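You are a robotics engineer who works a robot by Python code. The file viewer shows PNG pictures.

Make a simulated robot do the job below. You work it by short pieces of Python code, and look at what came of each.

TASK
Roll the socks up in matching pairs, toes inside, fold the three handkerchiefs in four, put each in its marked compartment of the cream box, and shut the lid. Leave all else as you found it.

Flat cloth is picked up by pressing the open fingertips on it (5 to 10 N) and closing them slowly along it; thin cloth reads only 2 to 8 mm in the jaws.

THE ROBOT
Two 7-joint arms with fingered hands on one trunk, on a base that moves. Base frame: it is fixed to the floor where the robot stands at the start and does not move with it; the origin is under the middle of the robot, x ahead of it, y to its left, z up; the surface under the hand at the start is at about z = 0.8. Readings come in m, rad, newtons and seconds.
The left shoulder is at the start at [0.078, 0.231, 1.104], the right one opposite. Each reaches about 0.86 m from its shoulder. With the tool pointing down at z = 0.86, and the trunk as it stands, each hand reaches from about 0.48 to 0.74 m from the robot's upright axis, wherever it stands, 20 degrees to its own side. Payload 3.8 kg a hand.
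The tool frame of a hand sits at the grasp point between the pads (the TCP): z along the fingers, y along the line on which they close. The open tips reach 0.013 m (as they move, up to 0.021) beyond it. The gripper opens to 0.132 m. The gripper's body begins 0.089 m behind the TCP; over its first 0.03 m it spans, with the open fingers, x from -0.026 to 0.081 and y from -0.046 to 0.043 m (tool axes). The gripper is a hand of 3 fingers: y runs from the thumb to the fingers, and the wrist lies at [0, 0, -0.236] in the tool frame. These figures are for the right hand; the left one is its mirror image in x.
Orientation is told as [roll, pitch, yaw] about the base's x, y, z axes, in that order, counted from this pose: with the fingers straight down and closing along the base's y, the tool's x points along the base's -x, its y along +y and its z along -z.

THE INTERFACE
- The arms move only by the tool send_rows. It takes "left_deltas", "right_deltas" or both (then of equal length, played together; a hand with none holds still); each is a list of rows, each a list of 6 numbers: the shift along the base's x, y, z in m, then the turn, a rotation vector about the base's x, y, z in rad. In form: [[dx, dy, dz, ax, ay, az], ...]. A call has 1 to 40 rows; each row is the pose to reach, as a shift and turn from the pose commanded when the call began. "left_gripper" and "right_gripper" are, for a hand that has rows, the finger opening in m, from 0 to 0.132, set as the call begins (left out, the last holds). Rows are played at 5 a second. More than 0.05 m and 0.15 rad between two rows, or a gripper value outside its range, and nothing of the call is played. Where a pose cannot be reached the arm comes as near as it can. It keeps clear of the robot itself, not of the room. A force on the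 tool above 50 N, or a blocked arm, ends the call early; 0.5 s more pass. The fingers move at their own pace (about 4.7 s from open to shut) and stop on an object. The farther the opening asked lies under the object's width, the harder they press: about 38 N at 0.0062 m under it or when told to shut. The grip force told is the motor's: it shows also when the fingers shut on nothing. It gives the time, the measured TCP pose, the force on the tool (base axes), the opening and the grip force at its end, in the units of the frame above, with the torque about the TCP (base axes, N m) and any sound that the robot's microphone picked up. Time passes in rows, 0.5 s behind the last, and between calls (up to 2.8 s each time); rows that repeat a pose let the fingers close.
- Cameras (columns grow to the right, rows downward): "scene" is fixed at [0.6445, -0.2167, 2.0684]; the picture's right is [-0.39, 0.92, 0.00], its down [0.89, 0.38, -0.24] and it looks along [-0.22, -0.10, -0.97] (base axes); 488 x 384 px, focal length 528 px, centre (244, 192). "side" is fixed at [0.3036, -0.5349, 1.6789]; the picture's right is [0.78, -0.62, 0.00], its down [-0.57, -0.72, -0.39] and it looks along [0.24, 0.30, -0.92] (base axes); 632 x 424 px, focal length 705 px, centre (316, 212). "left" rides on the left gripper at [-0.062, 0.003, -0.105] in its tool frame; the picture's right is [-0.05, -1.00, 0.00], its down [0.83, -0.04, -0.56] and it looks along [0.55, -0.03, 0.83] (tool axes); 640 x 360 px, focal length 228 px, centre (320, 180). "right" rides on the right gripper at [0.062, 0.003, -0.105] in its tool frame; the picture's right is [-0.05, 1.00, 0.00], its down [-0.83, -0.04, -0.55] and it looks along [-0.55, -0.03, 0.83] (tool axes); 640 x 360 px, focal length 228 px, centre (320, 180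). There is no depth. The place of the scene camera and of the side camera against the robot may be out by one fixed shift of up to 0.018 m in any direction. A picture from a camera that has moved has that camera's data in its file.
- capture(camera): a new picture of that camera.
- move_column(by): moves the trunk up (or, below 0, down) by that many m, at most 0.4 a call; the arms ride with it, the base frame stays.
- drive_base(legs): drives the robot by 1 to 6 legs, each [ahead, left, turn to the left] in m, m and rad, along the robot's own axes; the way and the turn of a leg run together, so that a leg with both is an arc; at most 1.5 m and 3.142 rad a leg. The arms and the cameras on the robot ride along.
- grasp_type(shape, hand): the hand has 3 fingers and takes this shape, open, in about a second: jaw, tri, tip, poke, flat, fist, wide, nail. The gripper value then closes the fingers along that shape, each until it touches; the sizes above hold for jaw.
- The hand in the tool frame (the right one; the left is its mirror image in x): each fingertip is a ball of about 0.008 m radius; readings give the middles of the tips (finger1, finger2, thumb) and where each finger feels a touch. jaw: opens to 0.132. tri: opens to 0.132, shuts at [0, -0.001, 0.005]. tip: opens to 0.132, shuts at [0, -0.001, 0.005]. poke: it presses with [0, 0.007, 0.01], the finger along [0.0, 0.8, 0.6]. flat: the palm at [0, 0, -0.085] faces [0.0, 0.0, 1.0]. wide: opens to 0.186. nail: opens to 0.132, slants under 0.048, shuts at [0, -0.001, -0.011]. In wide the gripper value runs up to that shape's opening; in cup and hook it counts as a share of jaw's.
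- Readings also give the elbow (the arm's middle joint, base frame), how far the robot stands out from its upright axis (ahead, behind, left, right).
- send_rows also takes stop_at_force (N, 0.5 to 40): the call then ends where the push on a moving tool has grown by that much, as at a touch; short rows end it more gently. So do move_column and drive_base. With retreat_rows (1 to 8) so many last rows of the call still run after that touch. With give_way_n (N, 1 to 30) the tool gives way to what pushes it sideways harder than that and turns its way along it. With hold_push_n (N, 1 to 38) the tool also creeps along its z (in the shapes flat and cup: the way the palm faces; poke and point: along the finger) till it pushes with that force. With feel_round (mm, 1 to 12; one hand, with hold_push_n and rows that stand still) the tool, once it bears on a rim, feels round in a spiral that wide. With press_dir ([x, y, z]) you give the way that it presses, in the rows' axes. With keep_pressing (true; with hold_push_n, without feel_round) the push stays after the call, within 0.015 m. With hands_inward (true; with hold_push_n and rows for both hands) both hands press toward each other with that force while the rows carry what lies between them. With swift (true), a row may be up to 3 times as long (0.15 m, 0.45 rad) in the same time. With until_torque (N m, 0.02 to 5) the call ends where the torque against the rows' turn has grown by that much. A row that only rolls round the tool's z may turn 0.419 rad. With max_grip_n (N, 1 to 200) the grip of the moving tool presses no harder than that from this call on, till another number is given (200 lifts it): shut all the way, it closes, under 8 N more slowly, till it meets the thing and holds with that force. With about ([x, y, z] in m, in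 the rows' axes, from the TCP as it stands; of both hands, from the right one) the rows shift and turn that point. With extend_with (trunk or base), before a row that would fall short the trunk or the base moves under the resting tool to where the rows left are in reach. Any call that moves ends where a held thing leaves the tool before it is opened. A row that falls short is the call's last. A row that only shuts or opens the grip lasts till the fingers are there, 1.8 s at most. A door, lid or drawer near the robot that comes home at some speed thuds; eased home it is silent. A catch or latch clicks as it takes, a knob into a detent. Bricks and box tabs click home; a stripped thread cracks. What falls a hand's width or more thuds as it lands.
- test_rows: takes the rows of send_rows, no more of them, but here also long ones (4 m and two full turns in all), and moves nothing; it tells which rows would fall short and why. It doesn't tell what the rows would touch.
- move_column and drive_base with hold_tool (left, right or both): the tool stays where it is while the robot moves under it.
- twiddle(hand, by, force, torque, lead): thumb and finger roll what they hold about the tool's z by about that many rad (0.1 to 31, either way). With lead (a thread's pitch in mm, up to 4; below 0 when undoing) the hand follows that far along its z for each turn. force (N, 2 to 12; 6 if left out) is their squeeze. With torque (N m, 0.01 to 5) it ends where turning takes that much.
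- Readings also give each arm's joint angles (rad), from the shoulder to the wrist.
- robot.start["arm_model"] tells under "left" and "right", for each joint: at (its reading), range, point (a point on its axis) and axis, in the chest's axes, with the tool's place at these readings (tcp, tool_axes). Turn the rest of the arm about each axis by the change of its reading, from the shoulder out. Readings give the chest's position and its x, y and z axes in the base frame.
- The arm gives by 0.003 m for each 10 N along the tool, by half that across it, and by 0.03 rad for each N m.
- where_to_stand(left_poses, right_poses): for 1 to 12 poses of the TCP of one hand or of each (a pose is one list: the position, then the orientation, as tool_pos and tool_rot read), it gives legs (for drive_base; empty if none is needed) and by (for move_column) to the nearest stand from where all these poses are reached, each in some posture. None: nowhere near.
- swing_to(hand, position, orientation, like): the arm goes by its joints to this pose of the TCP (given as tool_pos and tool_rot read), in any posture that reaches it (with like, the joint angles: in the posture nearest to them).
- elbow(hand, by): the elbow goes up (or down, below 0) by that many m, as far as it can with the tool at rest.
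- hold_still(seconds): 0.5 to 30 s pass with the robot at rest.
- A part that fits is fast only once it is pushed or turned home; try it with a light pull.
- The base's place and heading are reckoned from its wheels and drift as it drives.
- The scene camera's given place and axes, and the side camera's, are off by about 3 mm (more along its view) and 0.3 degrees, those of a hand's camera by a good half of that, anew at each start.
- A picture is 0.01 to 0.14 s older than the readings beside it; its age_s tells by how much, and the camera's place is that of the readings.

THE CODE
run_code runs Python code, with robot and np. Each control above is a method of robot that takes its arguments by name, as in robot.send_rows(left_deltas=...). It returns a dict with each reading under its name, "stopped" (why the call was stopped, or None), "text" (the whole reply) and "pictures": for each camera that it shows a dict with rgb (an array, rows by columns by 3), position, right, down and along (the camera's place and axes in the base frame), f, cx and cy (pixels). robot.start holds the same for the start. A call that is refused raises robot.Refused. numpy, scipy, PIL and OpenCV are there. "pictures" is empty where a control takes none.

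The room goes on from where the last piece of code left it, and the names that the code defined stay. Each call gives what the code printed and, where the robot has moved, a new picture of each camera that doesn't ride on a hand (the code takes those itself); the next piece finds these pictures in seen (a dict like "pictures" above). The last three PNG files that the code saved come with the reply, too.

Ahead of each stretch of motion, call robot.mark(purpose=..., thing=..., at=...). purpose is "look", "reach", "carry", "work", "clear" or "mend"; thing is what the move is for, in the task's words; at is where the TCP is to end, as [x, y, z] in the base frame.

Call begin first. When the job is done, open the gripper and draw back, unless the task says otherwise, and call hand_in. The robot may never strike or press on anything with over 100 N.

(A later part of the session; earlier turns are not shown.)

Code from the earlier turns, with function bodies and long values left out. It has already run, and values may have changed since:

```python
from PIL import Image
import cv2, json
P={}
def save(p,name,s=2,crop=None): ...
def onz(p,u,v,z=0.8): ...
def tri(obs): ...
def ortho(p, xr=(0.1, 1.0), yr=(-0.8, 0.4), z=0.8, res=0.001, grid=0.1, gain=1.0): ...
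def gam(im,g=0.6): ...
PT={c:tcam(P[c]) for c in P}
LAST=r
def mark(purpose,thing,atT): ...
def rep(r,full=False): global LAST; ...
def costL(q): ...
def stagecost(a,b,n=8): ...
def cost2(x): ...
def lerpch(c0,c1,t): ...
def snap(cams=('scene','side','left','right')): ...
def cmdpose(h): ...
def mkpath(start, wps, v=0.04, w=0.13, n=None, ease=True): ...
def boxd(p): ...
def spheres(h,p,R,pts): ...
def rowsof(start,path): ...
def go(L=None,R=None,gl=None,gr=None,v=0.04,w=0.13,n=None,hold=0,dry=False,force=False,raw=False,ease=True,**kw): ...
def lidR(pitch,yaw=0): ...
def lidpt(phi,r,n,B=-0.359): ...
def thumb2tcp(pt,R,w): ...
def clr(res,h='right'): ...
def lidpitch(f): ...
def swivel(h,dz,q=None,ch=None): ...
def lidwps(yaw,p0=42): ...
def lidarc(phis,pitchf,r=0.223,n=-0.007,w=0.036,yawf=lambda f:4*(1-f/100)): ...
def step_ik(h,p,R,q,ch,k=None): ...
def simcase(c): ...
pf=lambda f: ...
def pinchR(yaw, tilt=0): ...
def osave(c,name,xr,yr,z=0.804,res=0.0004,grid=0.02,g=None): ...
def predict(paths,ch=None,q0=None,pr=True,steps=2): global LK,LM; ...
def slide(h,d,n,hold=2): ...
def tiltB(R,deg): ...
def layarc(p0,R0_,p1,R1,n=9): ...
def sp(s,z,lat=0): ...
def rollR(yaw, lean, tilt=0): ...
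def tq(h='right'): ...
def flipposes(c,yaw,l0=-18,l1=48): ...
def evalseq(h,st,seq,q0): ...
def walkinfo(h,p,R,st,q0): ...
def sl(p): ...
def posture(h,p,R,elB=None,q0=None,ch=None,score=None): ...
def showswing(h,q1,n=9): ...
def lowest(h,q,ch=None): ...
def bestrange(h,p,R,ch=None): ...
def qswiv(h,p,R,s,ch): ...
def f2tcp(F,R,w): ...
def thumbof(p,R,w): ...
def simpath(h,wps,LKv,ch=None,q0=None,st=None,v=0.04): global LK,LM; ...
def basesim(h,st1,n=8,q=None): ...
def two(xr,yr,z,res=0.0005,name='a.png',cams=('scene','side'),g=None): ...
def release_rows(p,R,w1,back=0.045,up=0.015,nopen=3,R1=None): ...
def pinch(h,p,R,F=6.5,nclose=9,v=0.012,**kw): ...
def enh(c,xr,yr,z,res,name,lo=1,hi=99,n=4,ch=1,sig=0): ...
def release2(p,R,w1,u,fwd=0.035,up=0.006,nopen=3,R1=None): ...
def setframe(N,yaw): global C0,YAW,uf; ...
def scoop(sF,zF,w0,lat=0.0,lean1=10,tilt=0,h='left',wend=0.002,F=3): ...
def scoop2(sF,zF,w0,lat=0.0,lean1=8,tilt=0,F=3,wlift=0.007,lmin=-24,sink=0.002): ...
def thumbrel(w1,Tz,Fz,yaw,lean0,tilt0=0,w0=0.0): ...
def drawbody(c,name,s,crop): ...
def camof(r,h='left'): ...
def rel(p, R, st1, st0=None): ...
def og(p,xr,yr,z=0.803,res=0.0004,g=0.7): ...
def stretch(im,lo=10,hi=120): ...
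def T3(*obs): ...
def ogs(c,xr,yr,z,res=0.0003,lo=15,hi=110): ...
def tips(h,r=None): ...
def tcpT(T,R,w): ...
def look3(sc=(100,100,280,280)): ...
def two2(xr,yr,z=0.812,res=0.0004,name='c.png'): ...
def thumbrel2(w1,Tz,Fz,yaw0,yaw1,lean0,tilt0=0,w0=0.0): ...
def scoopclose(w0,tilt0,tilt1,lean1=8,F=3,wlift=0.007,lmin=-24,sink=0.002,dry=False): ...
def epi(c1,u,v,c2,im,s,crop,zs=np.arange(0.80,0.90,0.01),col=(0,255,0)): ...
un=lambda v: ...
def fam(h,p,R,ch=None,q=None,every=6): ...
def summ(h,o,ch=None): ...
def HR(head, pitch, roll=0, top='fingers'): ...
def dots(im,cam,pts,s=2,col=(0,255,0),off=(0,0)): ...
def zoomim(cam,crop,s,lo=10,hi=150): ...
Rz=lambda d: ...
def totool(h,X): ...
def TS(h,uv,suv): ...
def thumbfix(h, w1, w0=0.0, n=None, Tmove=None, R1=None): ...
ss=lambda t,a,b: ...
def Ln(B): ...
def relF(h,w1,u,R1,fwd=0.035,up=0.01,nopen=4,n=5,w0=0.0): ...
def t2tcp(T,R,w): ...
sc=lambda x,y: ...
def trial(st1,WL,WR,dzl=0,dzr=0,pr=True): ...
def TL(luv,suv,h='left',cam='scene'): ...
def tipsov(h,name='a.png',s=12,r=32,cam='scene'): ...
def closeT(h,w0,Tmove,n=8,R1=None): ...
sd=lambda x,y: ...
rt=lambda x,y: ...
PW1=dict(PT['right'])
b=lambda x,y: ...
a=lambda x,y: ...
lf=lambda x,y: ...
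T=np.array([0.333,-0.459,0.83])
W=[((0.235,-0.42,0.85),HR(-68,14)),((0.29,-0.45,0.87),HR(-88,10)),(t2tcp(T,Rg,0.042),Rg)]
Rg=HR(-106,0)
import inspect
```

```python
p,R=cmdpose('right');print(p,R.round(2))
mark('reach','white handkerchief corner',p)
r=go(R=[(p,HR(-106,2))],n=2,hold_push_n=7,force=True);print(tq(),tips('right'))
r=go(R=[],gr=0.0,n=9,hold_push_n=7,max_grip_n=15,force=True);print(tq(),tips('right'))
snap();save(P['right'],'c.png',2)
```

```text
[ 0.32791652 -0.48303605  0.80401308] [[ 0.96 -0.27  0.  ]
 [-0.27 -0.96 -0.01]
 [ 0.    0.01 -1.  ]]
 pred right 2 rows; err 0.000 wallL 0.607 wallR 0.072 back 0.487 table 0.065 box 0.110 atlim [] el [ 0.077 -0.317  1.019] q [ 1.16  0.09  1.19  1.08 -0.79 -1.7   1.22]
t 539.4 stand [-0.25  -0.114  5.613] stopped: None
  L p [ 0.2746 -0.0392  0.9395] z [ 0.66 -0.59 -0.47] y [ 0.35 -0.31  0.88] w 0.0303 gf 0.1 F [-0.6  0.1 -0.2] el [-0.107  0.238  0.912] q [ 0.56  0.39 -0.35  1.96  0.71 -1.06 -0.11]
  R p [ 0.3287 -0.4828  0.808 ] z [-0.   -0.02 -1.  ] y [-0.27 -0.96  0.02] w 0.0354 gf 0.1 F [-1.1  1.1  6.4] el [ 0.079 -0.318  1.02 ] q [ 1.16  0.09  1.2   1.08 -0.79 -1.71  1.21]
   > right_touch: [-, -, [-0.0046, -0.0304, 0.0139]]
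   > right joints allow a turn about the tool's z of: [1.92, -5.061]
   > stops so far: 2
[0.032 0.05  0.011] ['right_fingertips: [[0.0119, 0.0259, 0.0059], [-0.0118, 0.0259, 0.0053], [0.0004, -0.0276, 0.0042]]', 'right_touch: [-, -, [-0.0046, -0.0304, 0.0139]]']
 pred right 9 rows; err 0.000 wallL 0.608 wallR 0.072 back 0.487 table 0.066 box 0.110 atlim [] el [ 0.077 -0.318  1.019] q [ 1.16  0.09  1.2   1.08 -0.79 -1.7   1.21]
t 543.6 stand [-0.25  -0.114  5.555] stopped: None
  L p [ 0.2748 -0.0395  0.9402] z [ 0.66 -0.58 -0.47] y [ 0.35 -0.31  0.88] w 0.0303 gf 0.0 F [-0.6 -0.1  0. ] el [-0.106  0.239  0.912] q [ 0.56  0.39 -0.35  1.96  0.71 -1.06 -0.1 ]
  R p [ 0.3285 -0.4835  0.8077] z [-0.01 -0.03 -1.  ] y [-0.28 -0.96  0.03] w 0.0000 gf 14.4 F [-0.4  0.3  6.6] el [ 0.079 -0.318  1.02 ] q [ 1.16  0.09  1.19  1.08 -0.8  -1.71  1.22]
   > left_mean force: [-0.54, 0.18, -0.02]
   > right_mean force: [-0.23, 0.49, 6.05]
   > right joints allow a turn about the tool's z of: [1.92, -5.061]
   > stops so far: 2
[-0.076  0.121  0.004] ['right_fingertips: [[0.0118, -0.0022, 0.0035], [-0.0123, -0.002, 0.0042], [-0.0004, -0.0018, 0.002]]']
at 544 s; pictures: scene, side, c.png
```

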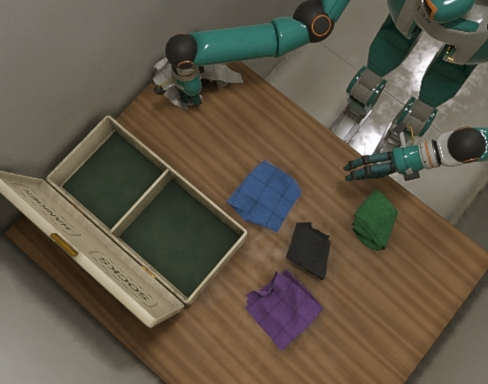

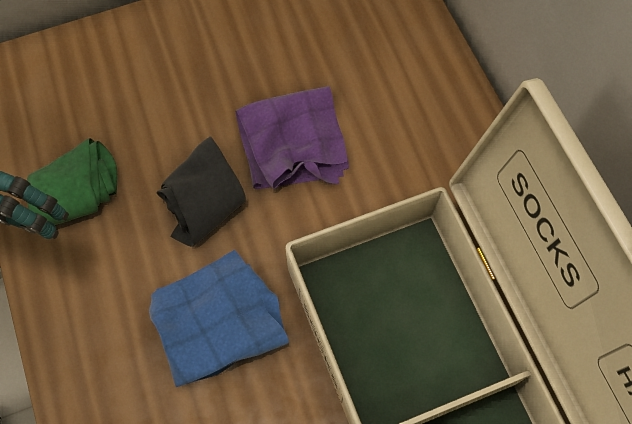

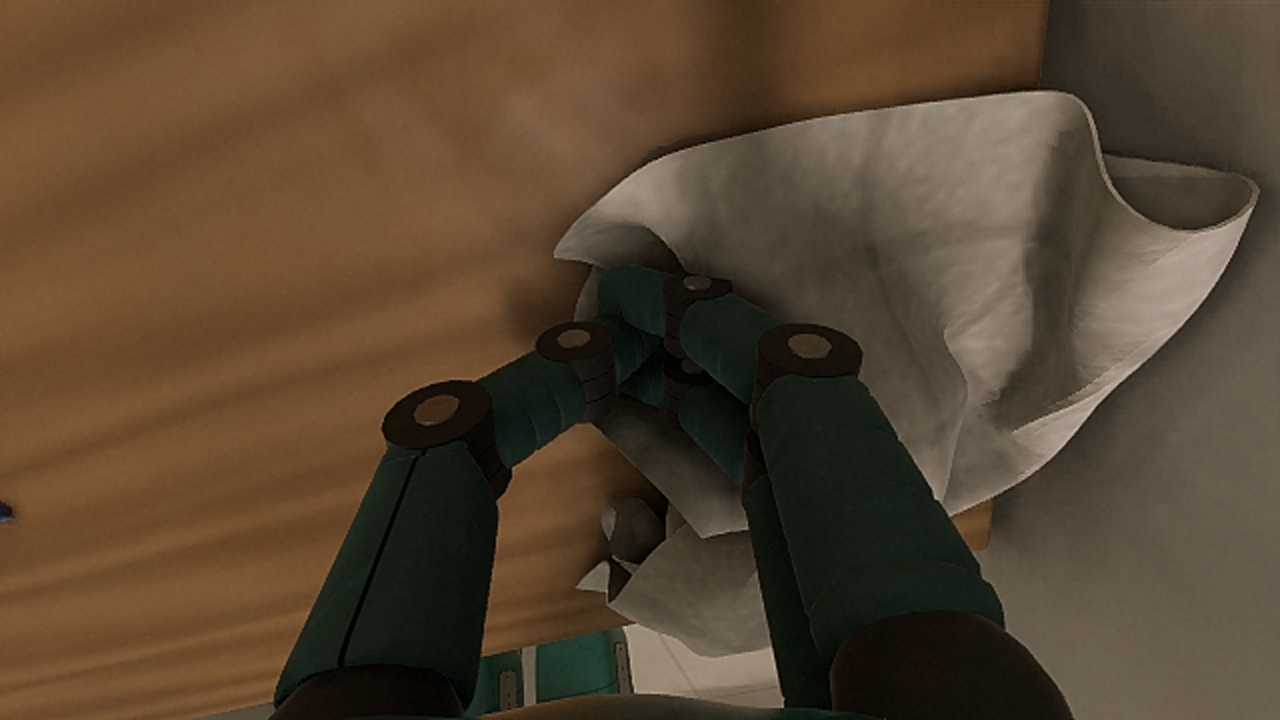

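```python
save(gam(P['right']['rgb'],0.7),'a.png',6,(230,80,430,300));save(P['scene'],'b.png',8,(140,40,260,130))
print(LAST['text'])
```

```text
t: 543.6
left_tool_pos: [0.2514, -0.1177, 0.9402]
left_tool_rot: [1.082, 0.004, -2.592]
left_wrist_force: [-0.6, 0.1, 0.0]
left_mean force: [-0.54, 0.18, -0.02]
left_torque: [-0.01, -0.05, 0.06]
left_width: 0.0303
left_finger_force: 0.0
left_shape: jaw
left_fingertips: [[-0.0123, 0.0231, 0.0052], [0.0125, 0.0237, 0.0047], [-0.0007, -0.0241, 0.0047]]
left_joint angles: [0.565, 0.389, -0.349, 1.955, 0.707, -1.058, -0.105]
left_elbow: [-0.032, 0.2591, 0.912]
right_tool_pos: [0.1738, -0.5581, 0.8077]
right_tool_rot: [0.031, 0.002, 2.562]
right_wrist_force: [-0.3, 0.4, 6.6]
right_mean force: [-0.23, 0.49, 6.05]
right_torque: [-0.13, -0.06, 0.0]
right_width: 0.0
right_finger_force: 14.4
right_shape: jaw
right_fingertips: [[0.0118, -0.0022, 0.0035], [-0.0123, -0.002, 0.0042], [-0.0004, -0.0018, 0.002]]
right_joint angles: [1.162, 0.093, 1.192, 1.082, -0.796, -1.71, 1.22]
right_elbow: [-0.0172, -0.3271, 1.02]
right joints allow a turn about the tool's z of: [1.92, -5.061]
trunk travel left (down, up): [-0.476, 0.005]
robot x, y, heading: [-0.2724, -0.0364, -0.198]
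stands out: [0.62, 0.28, 0.41, 0.48]
chest position: [-0.284, -0.0329, 1.1801]
chest axes: [[0.9707, -0.1914, -0.145], [0.1934, 0.9811, -0.0003], [0.1423, -0.0278, 0.9894]]
stops so far: 2
at 544 s; pictures: a.png, b.png
```

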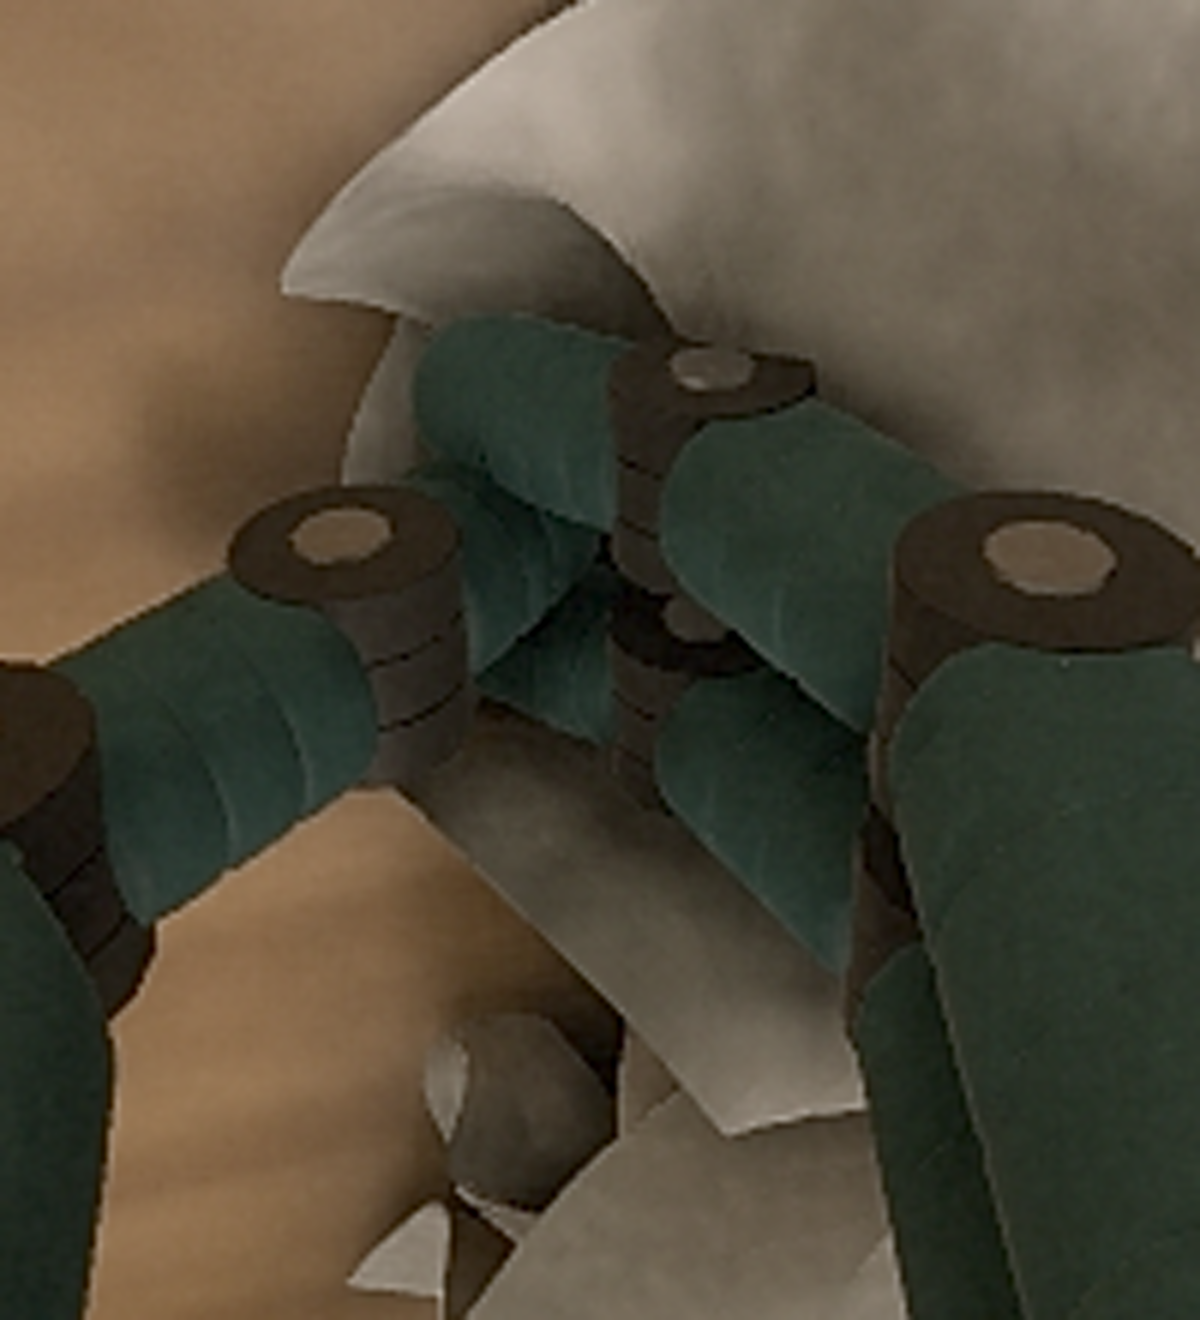

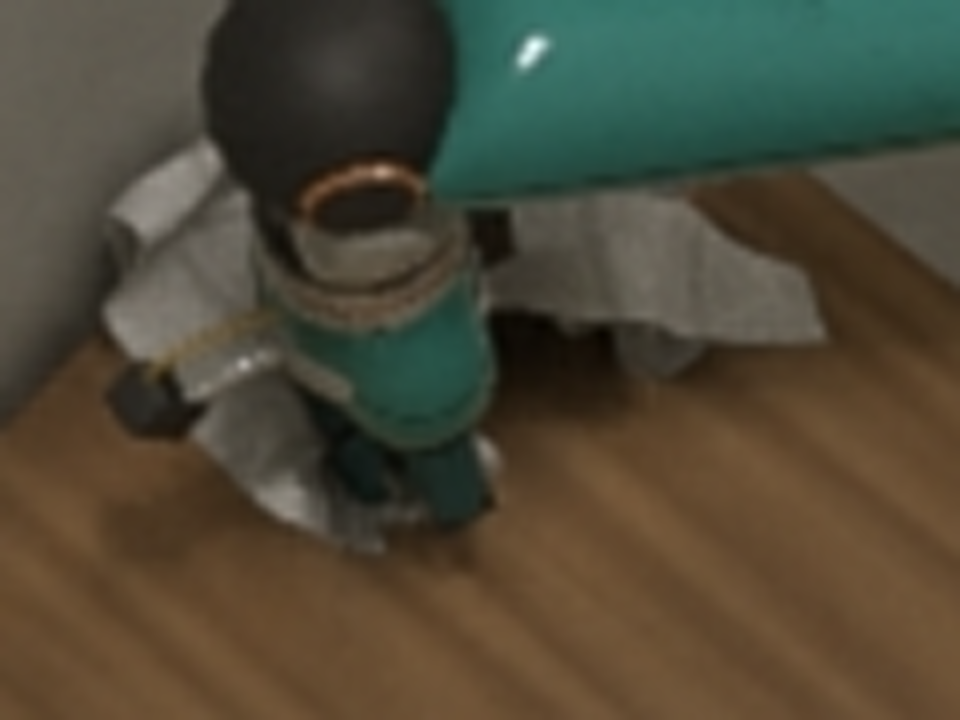

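```python
p,R=cmdpose('right')
mark('carry','white handkerchief',(0.3285,-0.48,0.84))
r=go(R=[((0.3285,-0.48,0.84),HR(-106,2))],v=0.012);print(tips('right'))
snap();save(gam(P['right']['rgb'],0.7),'a.png',3,(160,20,640,360));save(P['scene'],'b.png',8,(140,40,260,130))
```

```text
pred right 5 rows; err 0.000 wallL 0.601 wallR 0.075 back 0.486 table 0.068 box 0.110 atlim [] el [ 0.083 -0.311  1.03 ] q [ 1.2   0.09  1.17  1.14 -0.82 -1.78  1.2 ]
t 545.2 stand [-0.25  -0.114  5.555] stopped: None
  L p [ 0.2752 -0.0397  0.9403] z [ 0.66 -0.58 -0.47] y [ 0.35 -0.31  0.88] w 0.0303 gf 0.0 F [-0.6 -0.3  0.2] el [-0.106  0.239  0.912] q [ 0.56  0.39 -0.35  1.96  0.71 -1.06 -0.1 ]
  R p [ 0.3282 -0.4803  0.8409] z [-0.01 -0.03 -1.  ] y [-0.27 -0.96  0.03] w 0.0000 gf 2.8 F [-0.4  0.5 -0.2] el [ 0.083 -0.311  1.029] q [ 1.2   0.09  1.17  1.15 -0.82 -1.79  1.19]
   > right joints allow a turn about the tool's z of: [1.92, -5.061]
   > stops so far: 2
['right_fingertips: [[0.0118, 0.0017, 0.0049], [-0.0121, 0.0008, 0.0034], [-0.0004, -0.0018, 0.002]]']
at 546 s; pictures: scene, side, a.png, b.png
```

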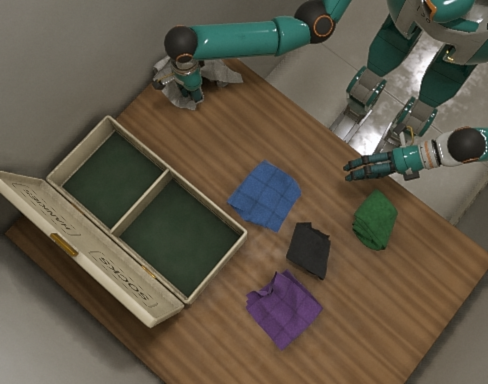

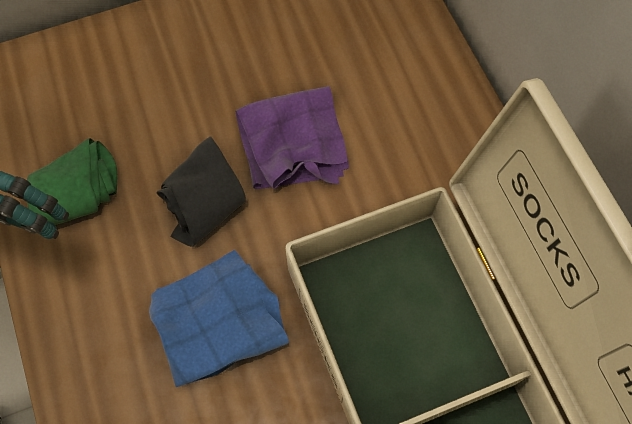

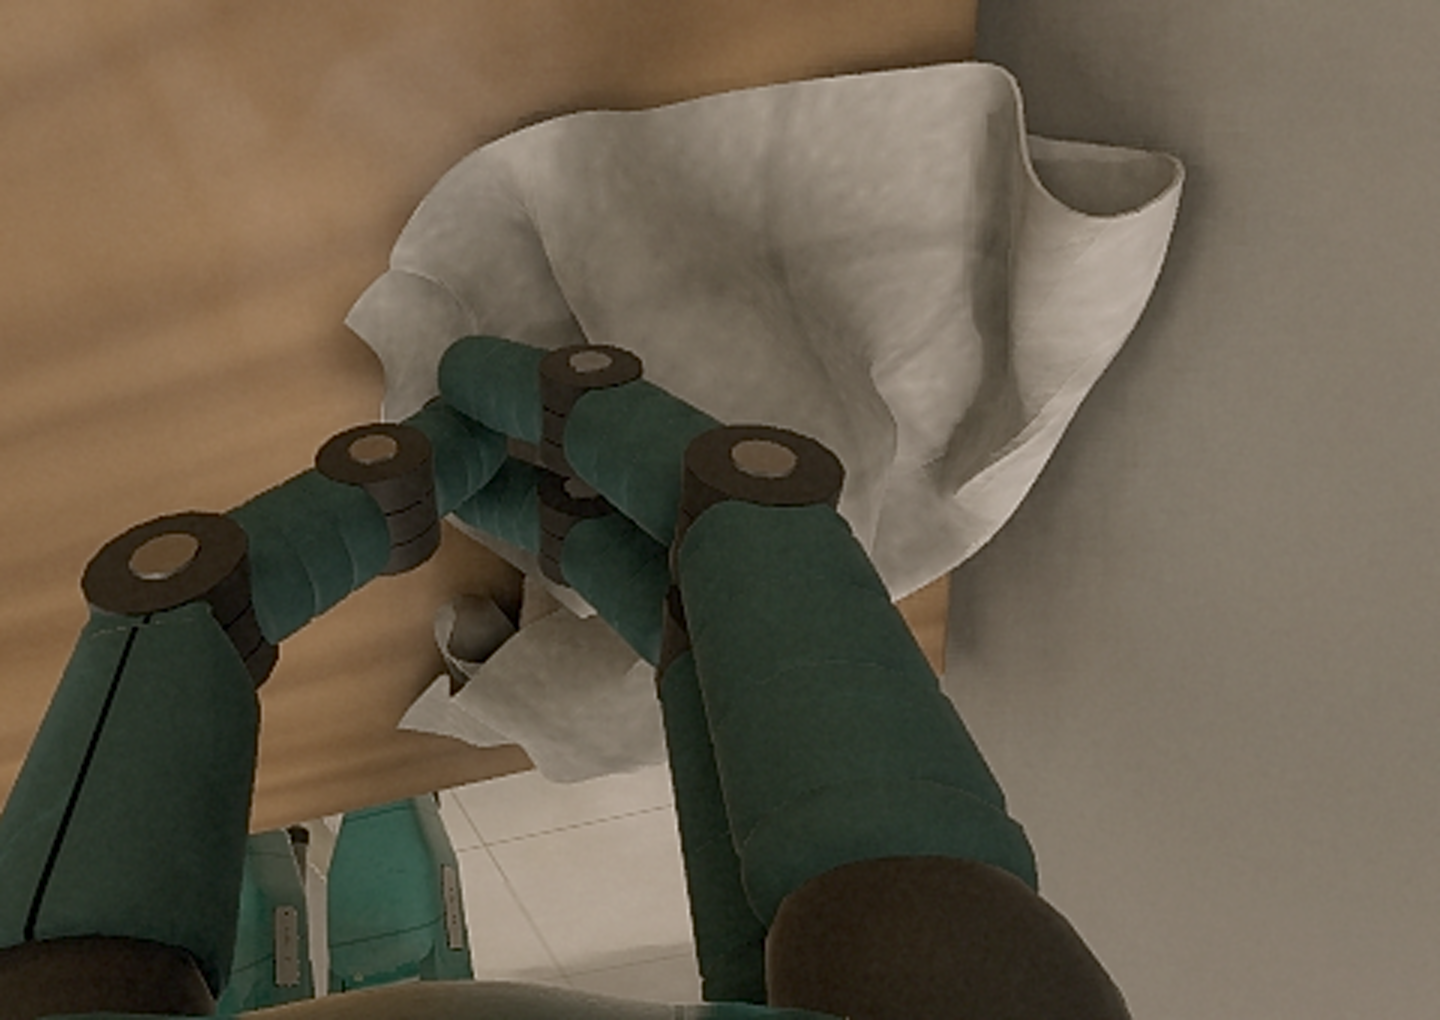

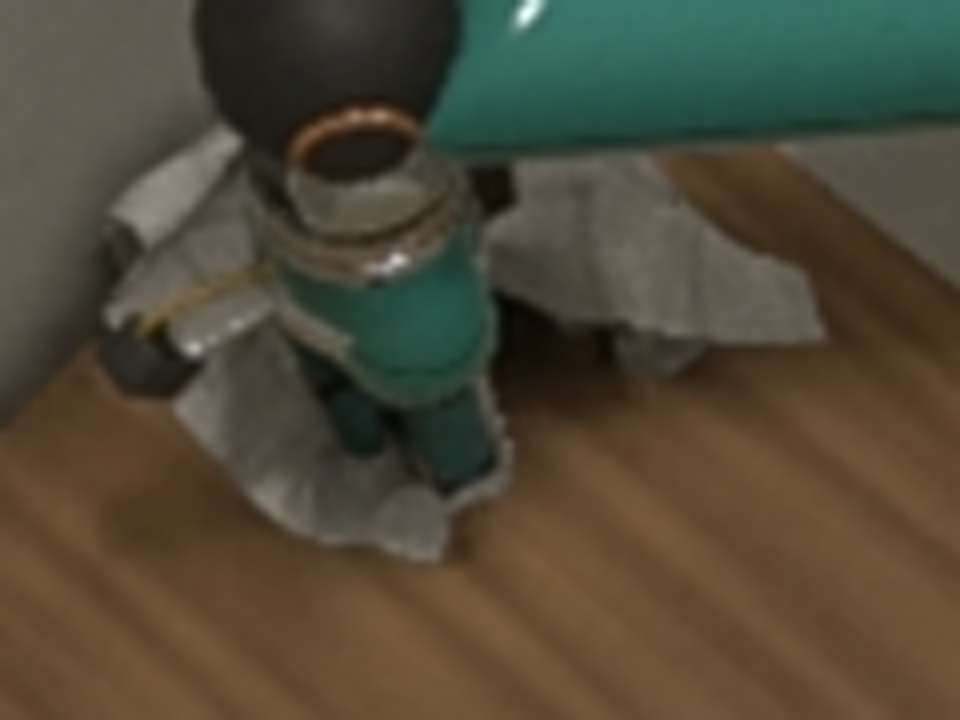

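```python
print(type(PW1), PW1.keys() if isinstance(PW1,dict) else None)
try: save(gam(PW1['rgb'],0.7),'a.png',3,(160,20,640,360))
except Exception as e: print(e)
p=dict(PT['right']);p['rgb']=gam(p['rgb'],0.7)
a=ortho(p,xr=(0.26,0.42),yr=(-0.58,-0.40),z=0.806,res=0.0002,grid=0.02)
Image.fromarray(a).save('b.png')
Image.fromarray(ogs('scene',(0.17,0.42),(-0.62,-0.36),0.806,0.0003,20,170)).save('c.png')
```

```text
<class 'dict'> dict_keys(['position', 'right', 'down', 'along', 'f', 'cx', 'cy', 'age_s', 'rgb'])
at 546 s; pictures: a.png, b.png, c.png
```

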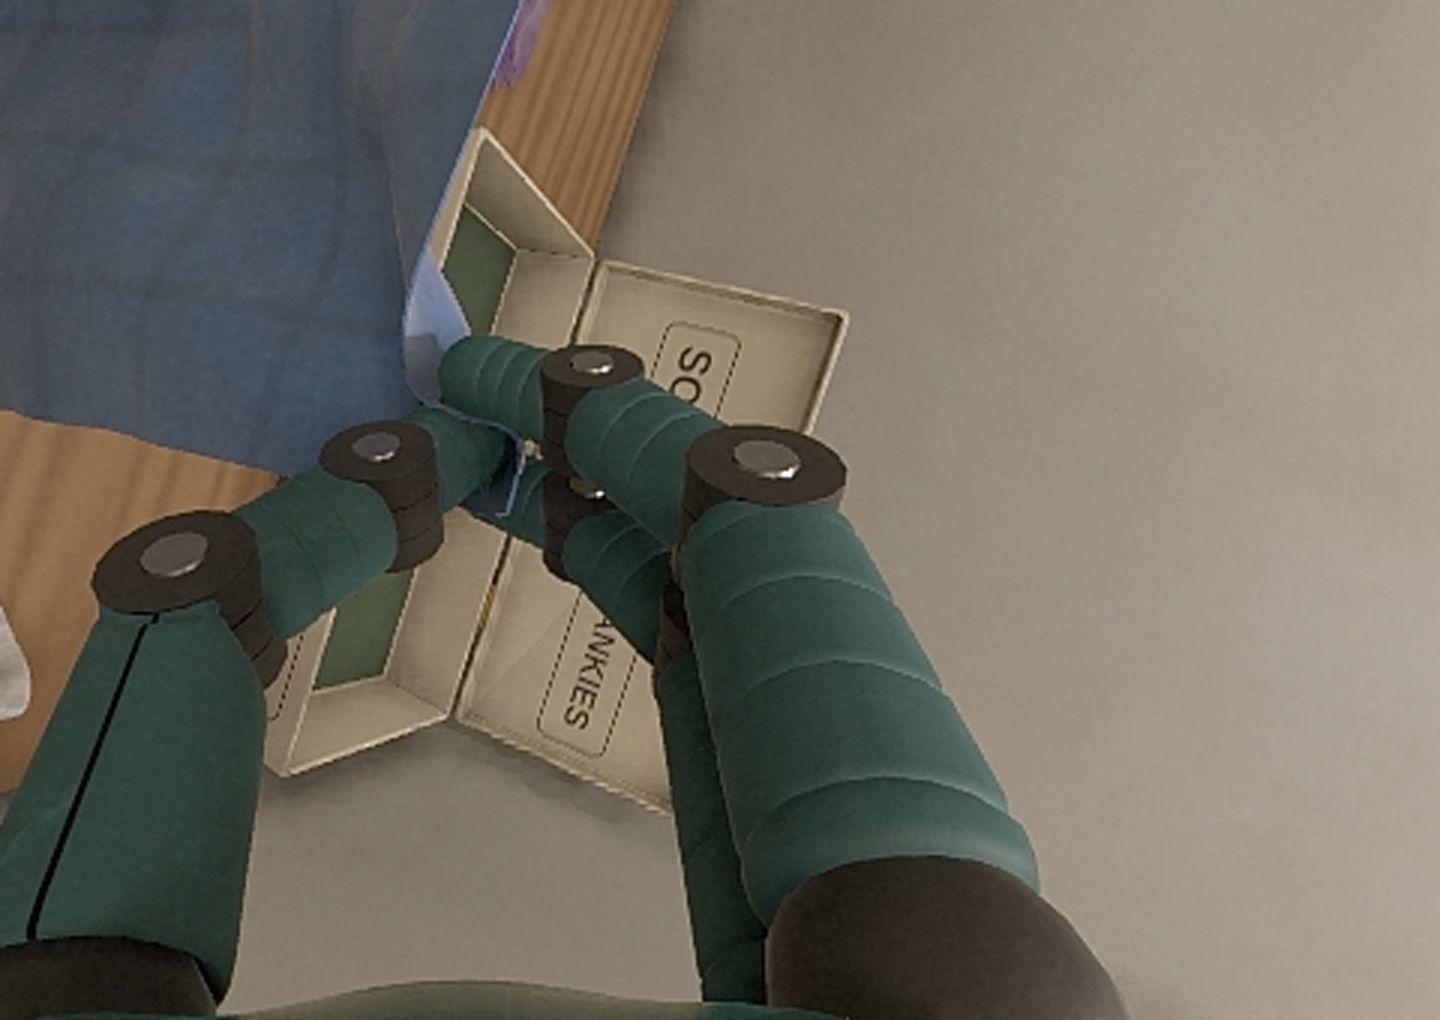

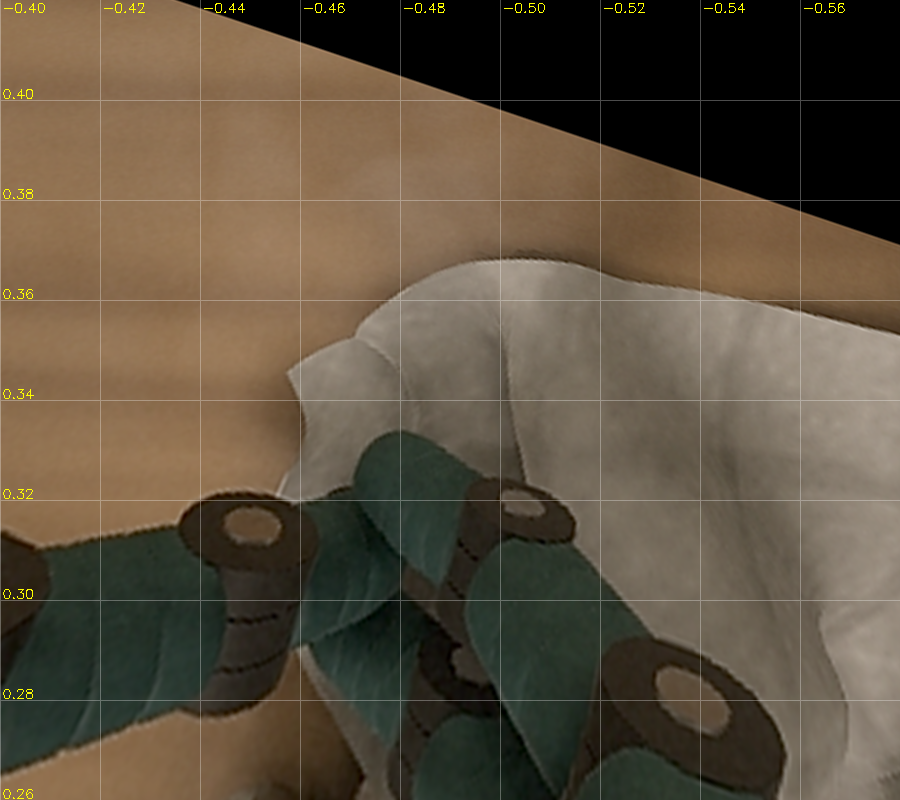

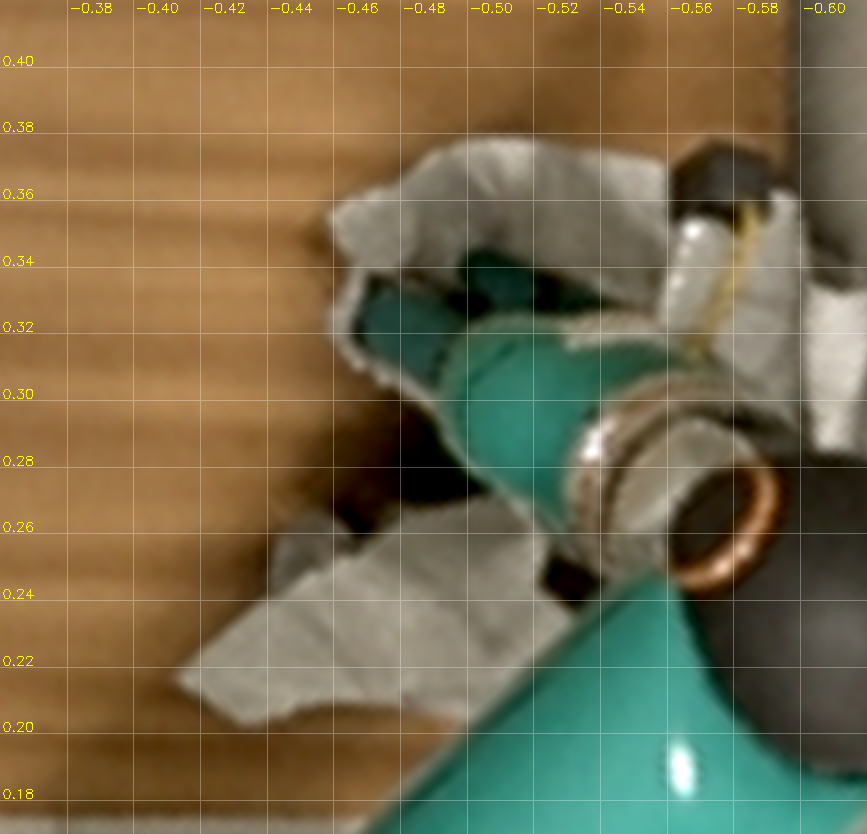

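```python
PA=dict(PT['right'])
mark('mend','white handkerchief corner',(0.335,-0.495,0.853))
r=go(R=[((0.338,-0.492,0.853),HR(-106,2))],gr=0.05,n=9)
snap();save(gam(P['right']['rgb'],0.7),'a.png',3,(160,20,640,360))
Image.fromarray(ogs('scene',(0.17,0.42),(-0.62,-0.36),0.806,0.0003,20,170)).save('c.png')
```

```text
pred right 9 rows; err 0.000 wallL 0.602 wallR 0.066 back 0.476 table 0.103 box 0.119 atlim [] el [ 0.091 -0.325  1.042] q [ 1.22  0.14  1.17  1.08 -0.82 -1.79  1.2 ]
t 547.9 stand [-0.25  -0.114  5.555] stopped: None
  L p [ 0.2752 -0.0398  0.94  ] z [ 0.66 -0.58 -0.47] y [ 0.35 -0.31  0.88] w 0.0303 gf 0.0 F [-0.7 -0.2  0. ] el [-0.106  0.239  0.912] q [ 0.56  0.39 -0.35  1.96  0.71 -1.06 -0.1 ]
  R p [ 0.3376 -0.4917  0.8533] z [-0.02 -0.04 -1.  ] y [-0.27 -0.96  0.04] w 0.0507 gf 0.1 F [-0.4  0.4 -0.3] el [ 0.092 -0.325  1.042] q [ 1.23  0.14  1.17  1.07 -0.82 -1.79  1.21]
   > right joints allow a turn about the tool's z of: [1.92, -4.887]
   > stops so far: 2
at 548 s; pictures: scene, side, a.png, c.png
```

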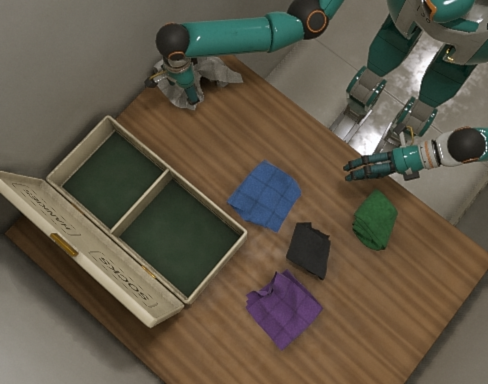

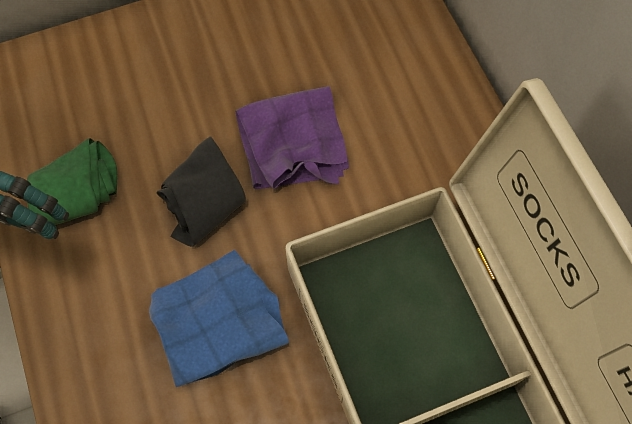

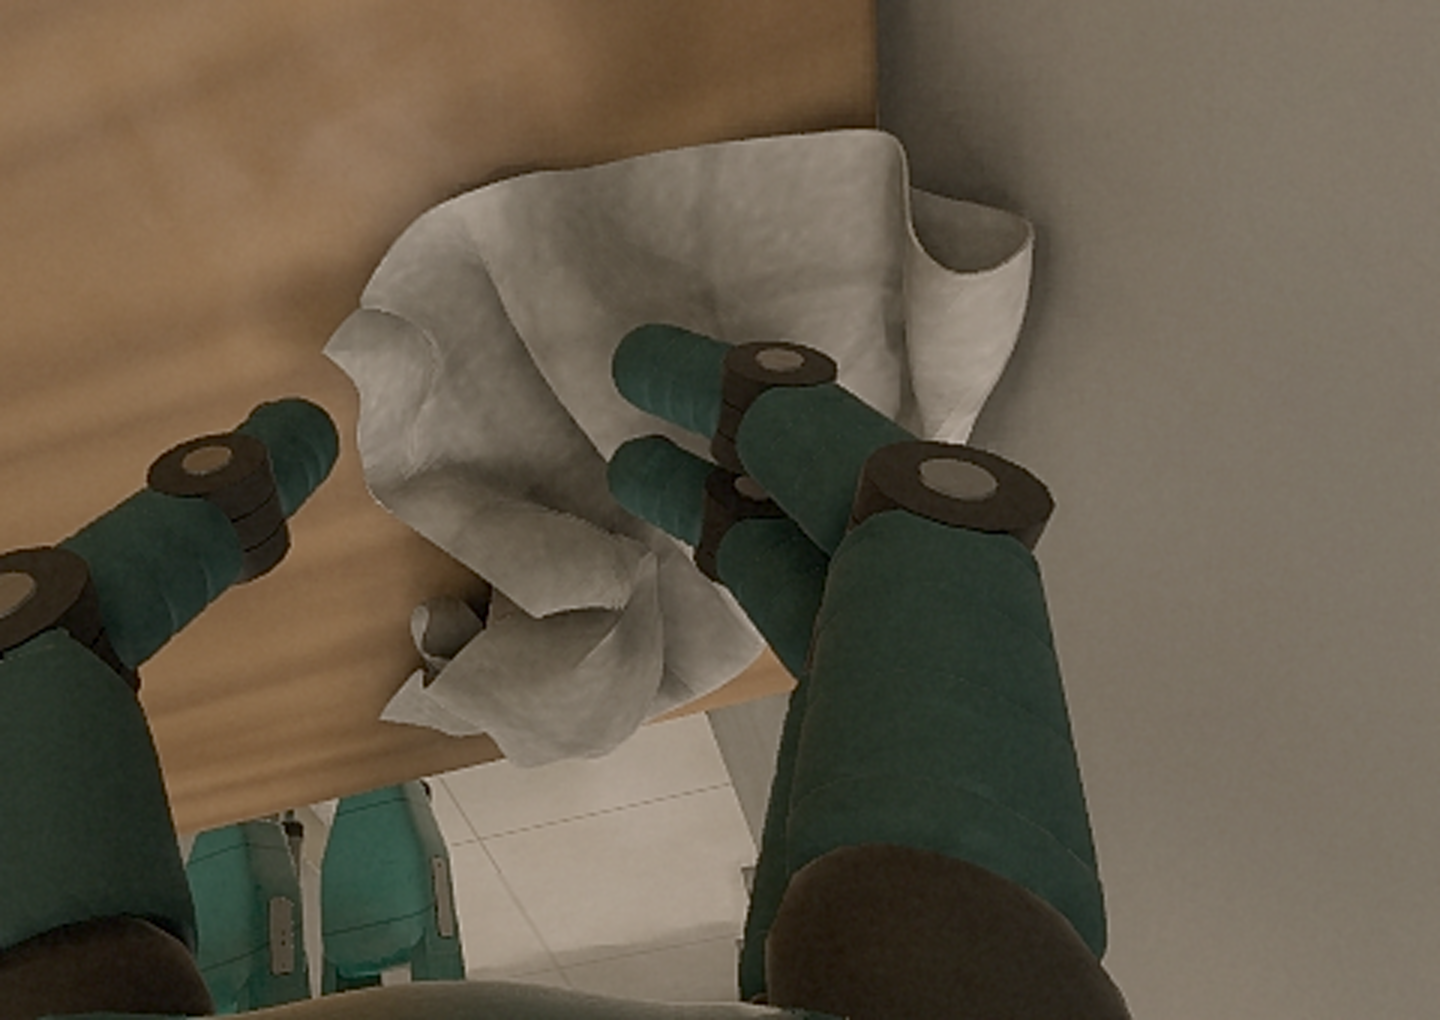

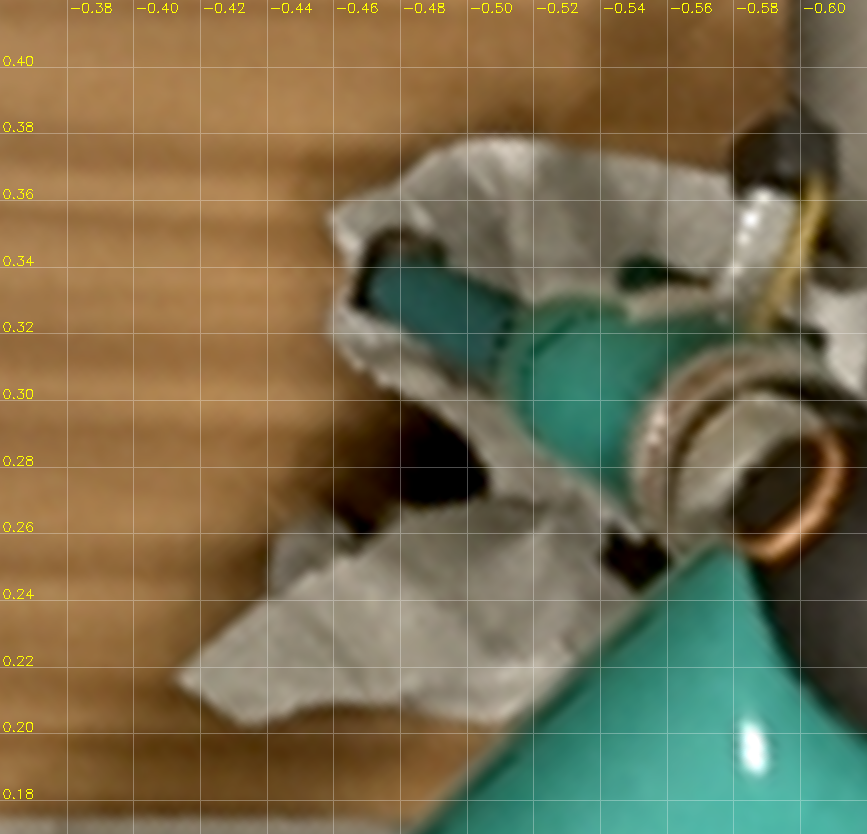

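```python
ims=[]
for k in range(4):
    ims.append(robot.capture(camera='right')['pictures']['right']['rgb'].astype(float))
avg=np.mean(ims,0).astype(np.uint8)
a=cv2.resize(stretch(avg[70:270,240:420],30,170),None,fx=6,fy=6,interpolation=cv2.INTER_CUBIC)
Image.fromarray(a).save('a.png')
b=cv2.resize(stretch(PA['rgb'][70:270,240:420],30,170),None,fx=6,fy=6,interpolation=cv2.INTER_CUBIC)
Image.fromarray(b).save('b.png')
```

```text
at 548 s; pictures: a.png, b.png
```

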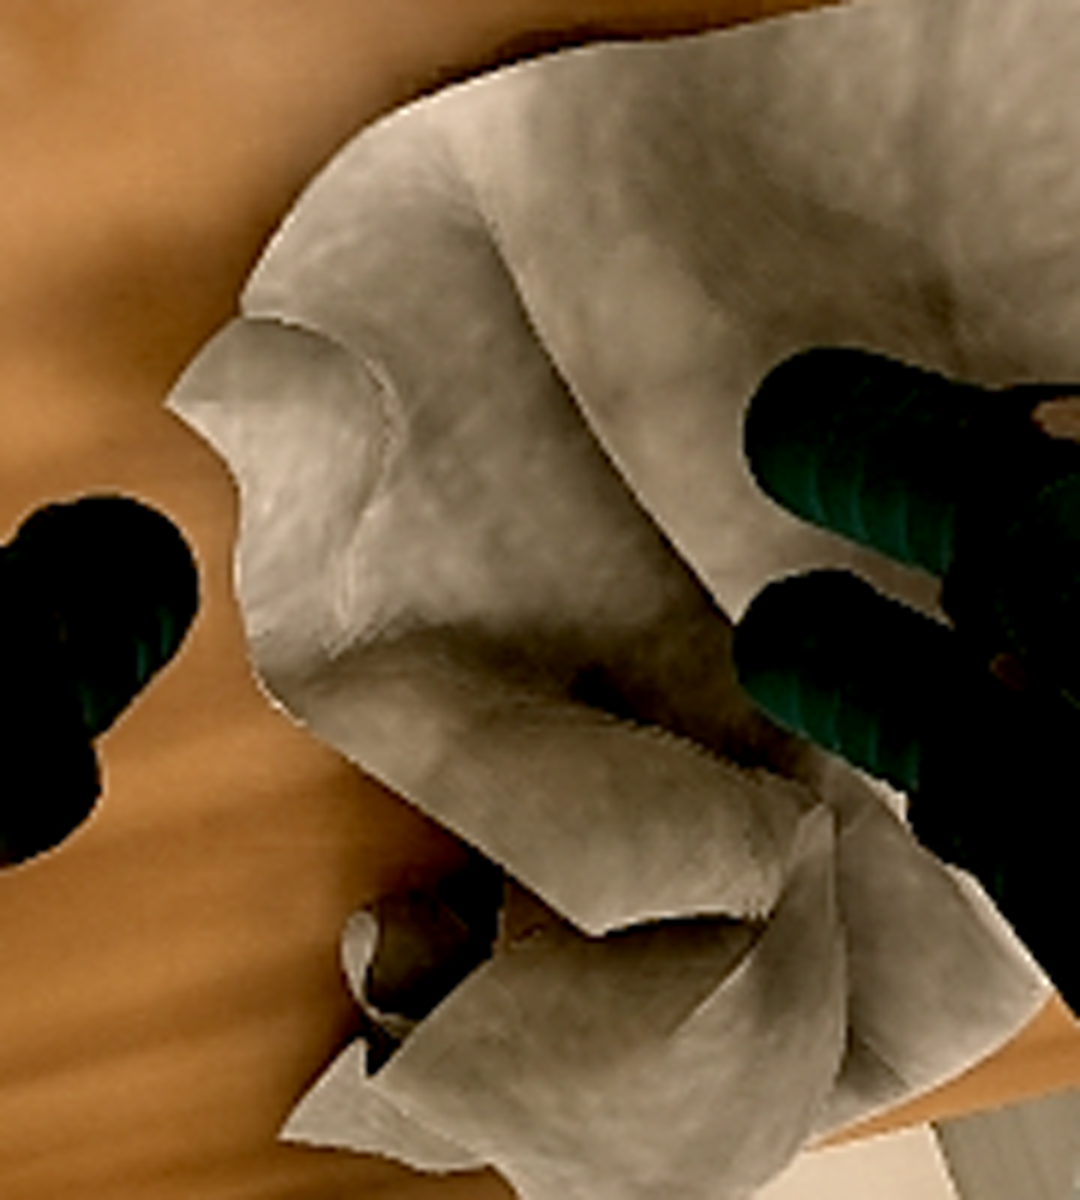

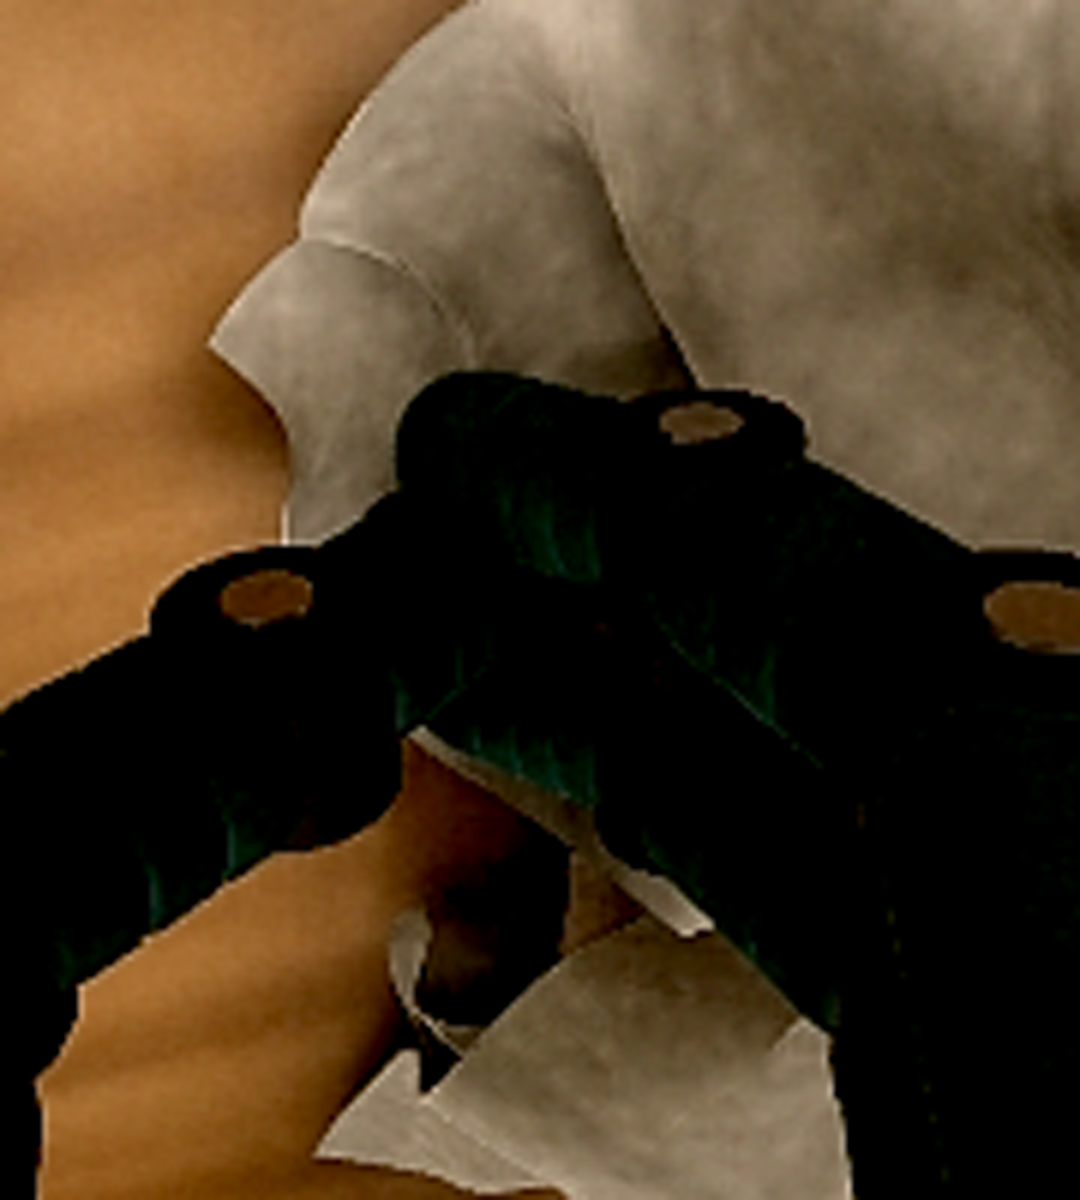

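```python
def c6(u,v): return (240+(u+0.5)/6-0.5,70+(v+0.5)/6-0.5)
pairs={'tip':((165,405),(210,345)),'junction':((243,310),(300,233)),'hemkink':((595,937),(688,937)),'W2':((280,1137),(315,1157)),'loop':((360,913),(410,912)),'W2b':((362,1040),(412,1050)),'concave':((238,480),(287,430)),'ridgetop':((480,200),(572,110))}
for k,(a,b) in pairs.items():
    X,e=tri([(PT['right'],*c6(*a)),(PA,*c6(*b))]);print(k,X.round(4),np.round(e,1).tolist())
for k,uv in {'tip':(165,405),'arc':(400,430),'arcend':(345,630),'leftlow':(262,690),'valley':(600,690),'ridge':(600,440),'hemtop':(370,130)}.items():
    print(k,[onz(PT['right'],*c6(*uv),z).round(4) for z in (0.803,0.815)])
```

```text
tip [ 0.3427 -0.4542  0.7954] [[0.1, 0.0], [-0.1, -0.1]]
junction [ 0.3523 -0.4699  0.8011] [[0.1, 0.0], [-0.1, -0.0]]
hemkink [ 0.2781 -0.4869  0.8395] [[-0.0, -0.1], [0.0, 0.1]]
W2 [ 0.2051 -0.4098  0.7959] [[-0.1, 0.3], [0.2, -0.3]]
loop [ 0.2547 -0.4456  0.7979] [[0.0, -0.0], [-0.0, -0.0]]
W2b [ 0.2404 -0.4407  0.8107] [[0.0, -0.0], [-0.0, 0.0]]
concave [ 0.3298 -0.4581  0.7944] [[-0.0, -0.0], [0.0, 0.0]]
ridgetop [ 0.3547 -0.5002  0.8004] [[0.3, 0.3], [-0.3, -0.3]]
tip [array([ 0.3454, -0.4567,  0.803 ]), array([ 0.3494, -0.4607,  0.815 ])]
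arc [array([ 0.3328, -0.482 ,  0.803 ]), array([ 0.3378, -0.484 ,  0.815 ])]
arcend [array([ 0.3082, -0.4649,  0.803 ]), array([ 0.3152, -0.4682,  0.815 ])]
leftlow [array([ 0.3031, -0.4506,  0.803 ]), array([ 0.3104, -0.455 ,  0.815 ])]
valley [array([ 0.2868, -0.4943,  0.803 ]), array([ 0.2954, -0.4953,  0.815 ])]
ridge [array([ 0.3232, -0.5047,  0.803 ]), array([ 0.3289, -0.505 ,  0.815 ])]
hemtop [array([ 0.3666, -0.4914,  0.803 ]), array([ 0.369 , -0.4927,  0.815 ])]
at 548 s; pictures: none, as the robot has not moved
```

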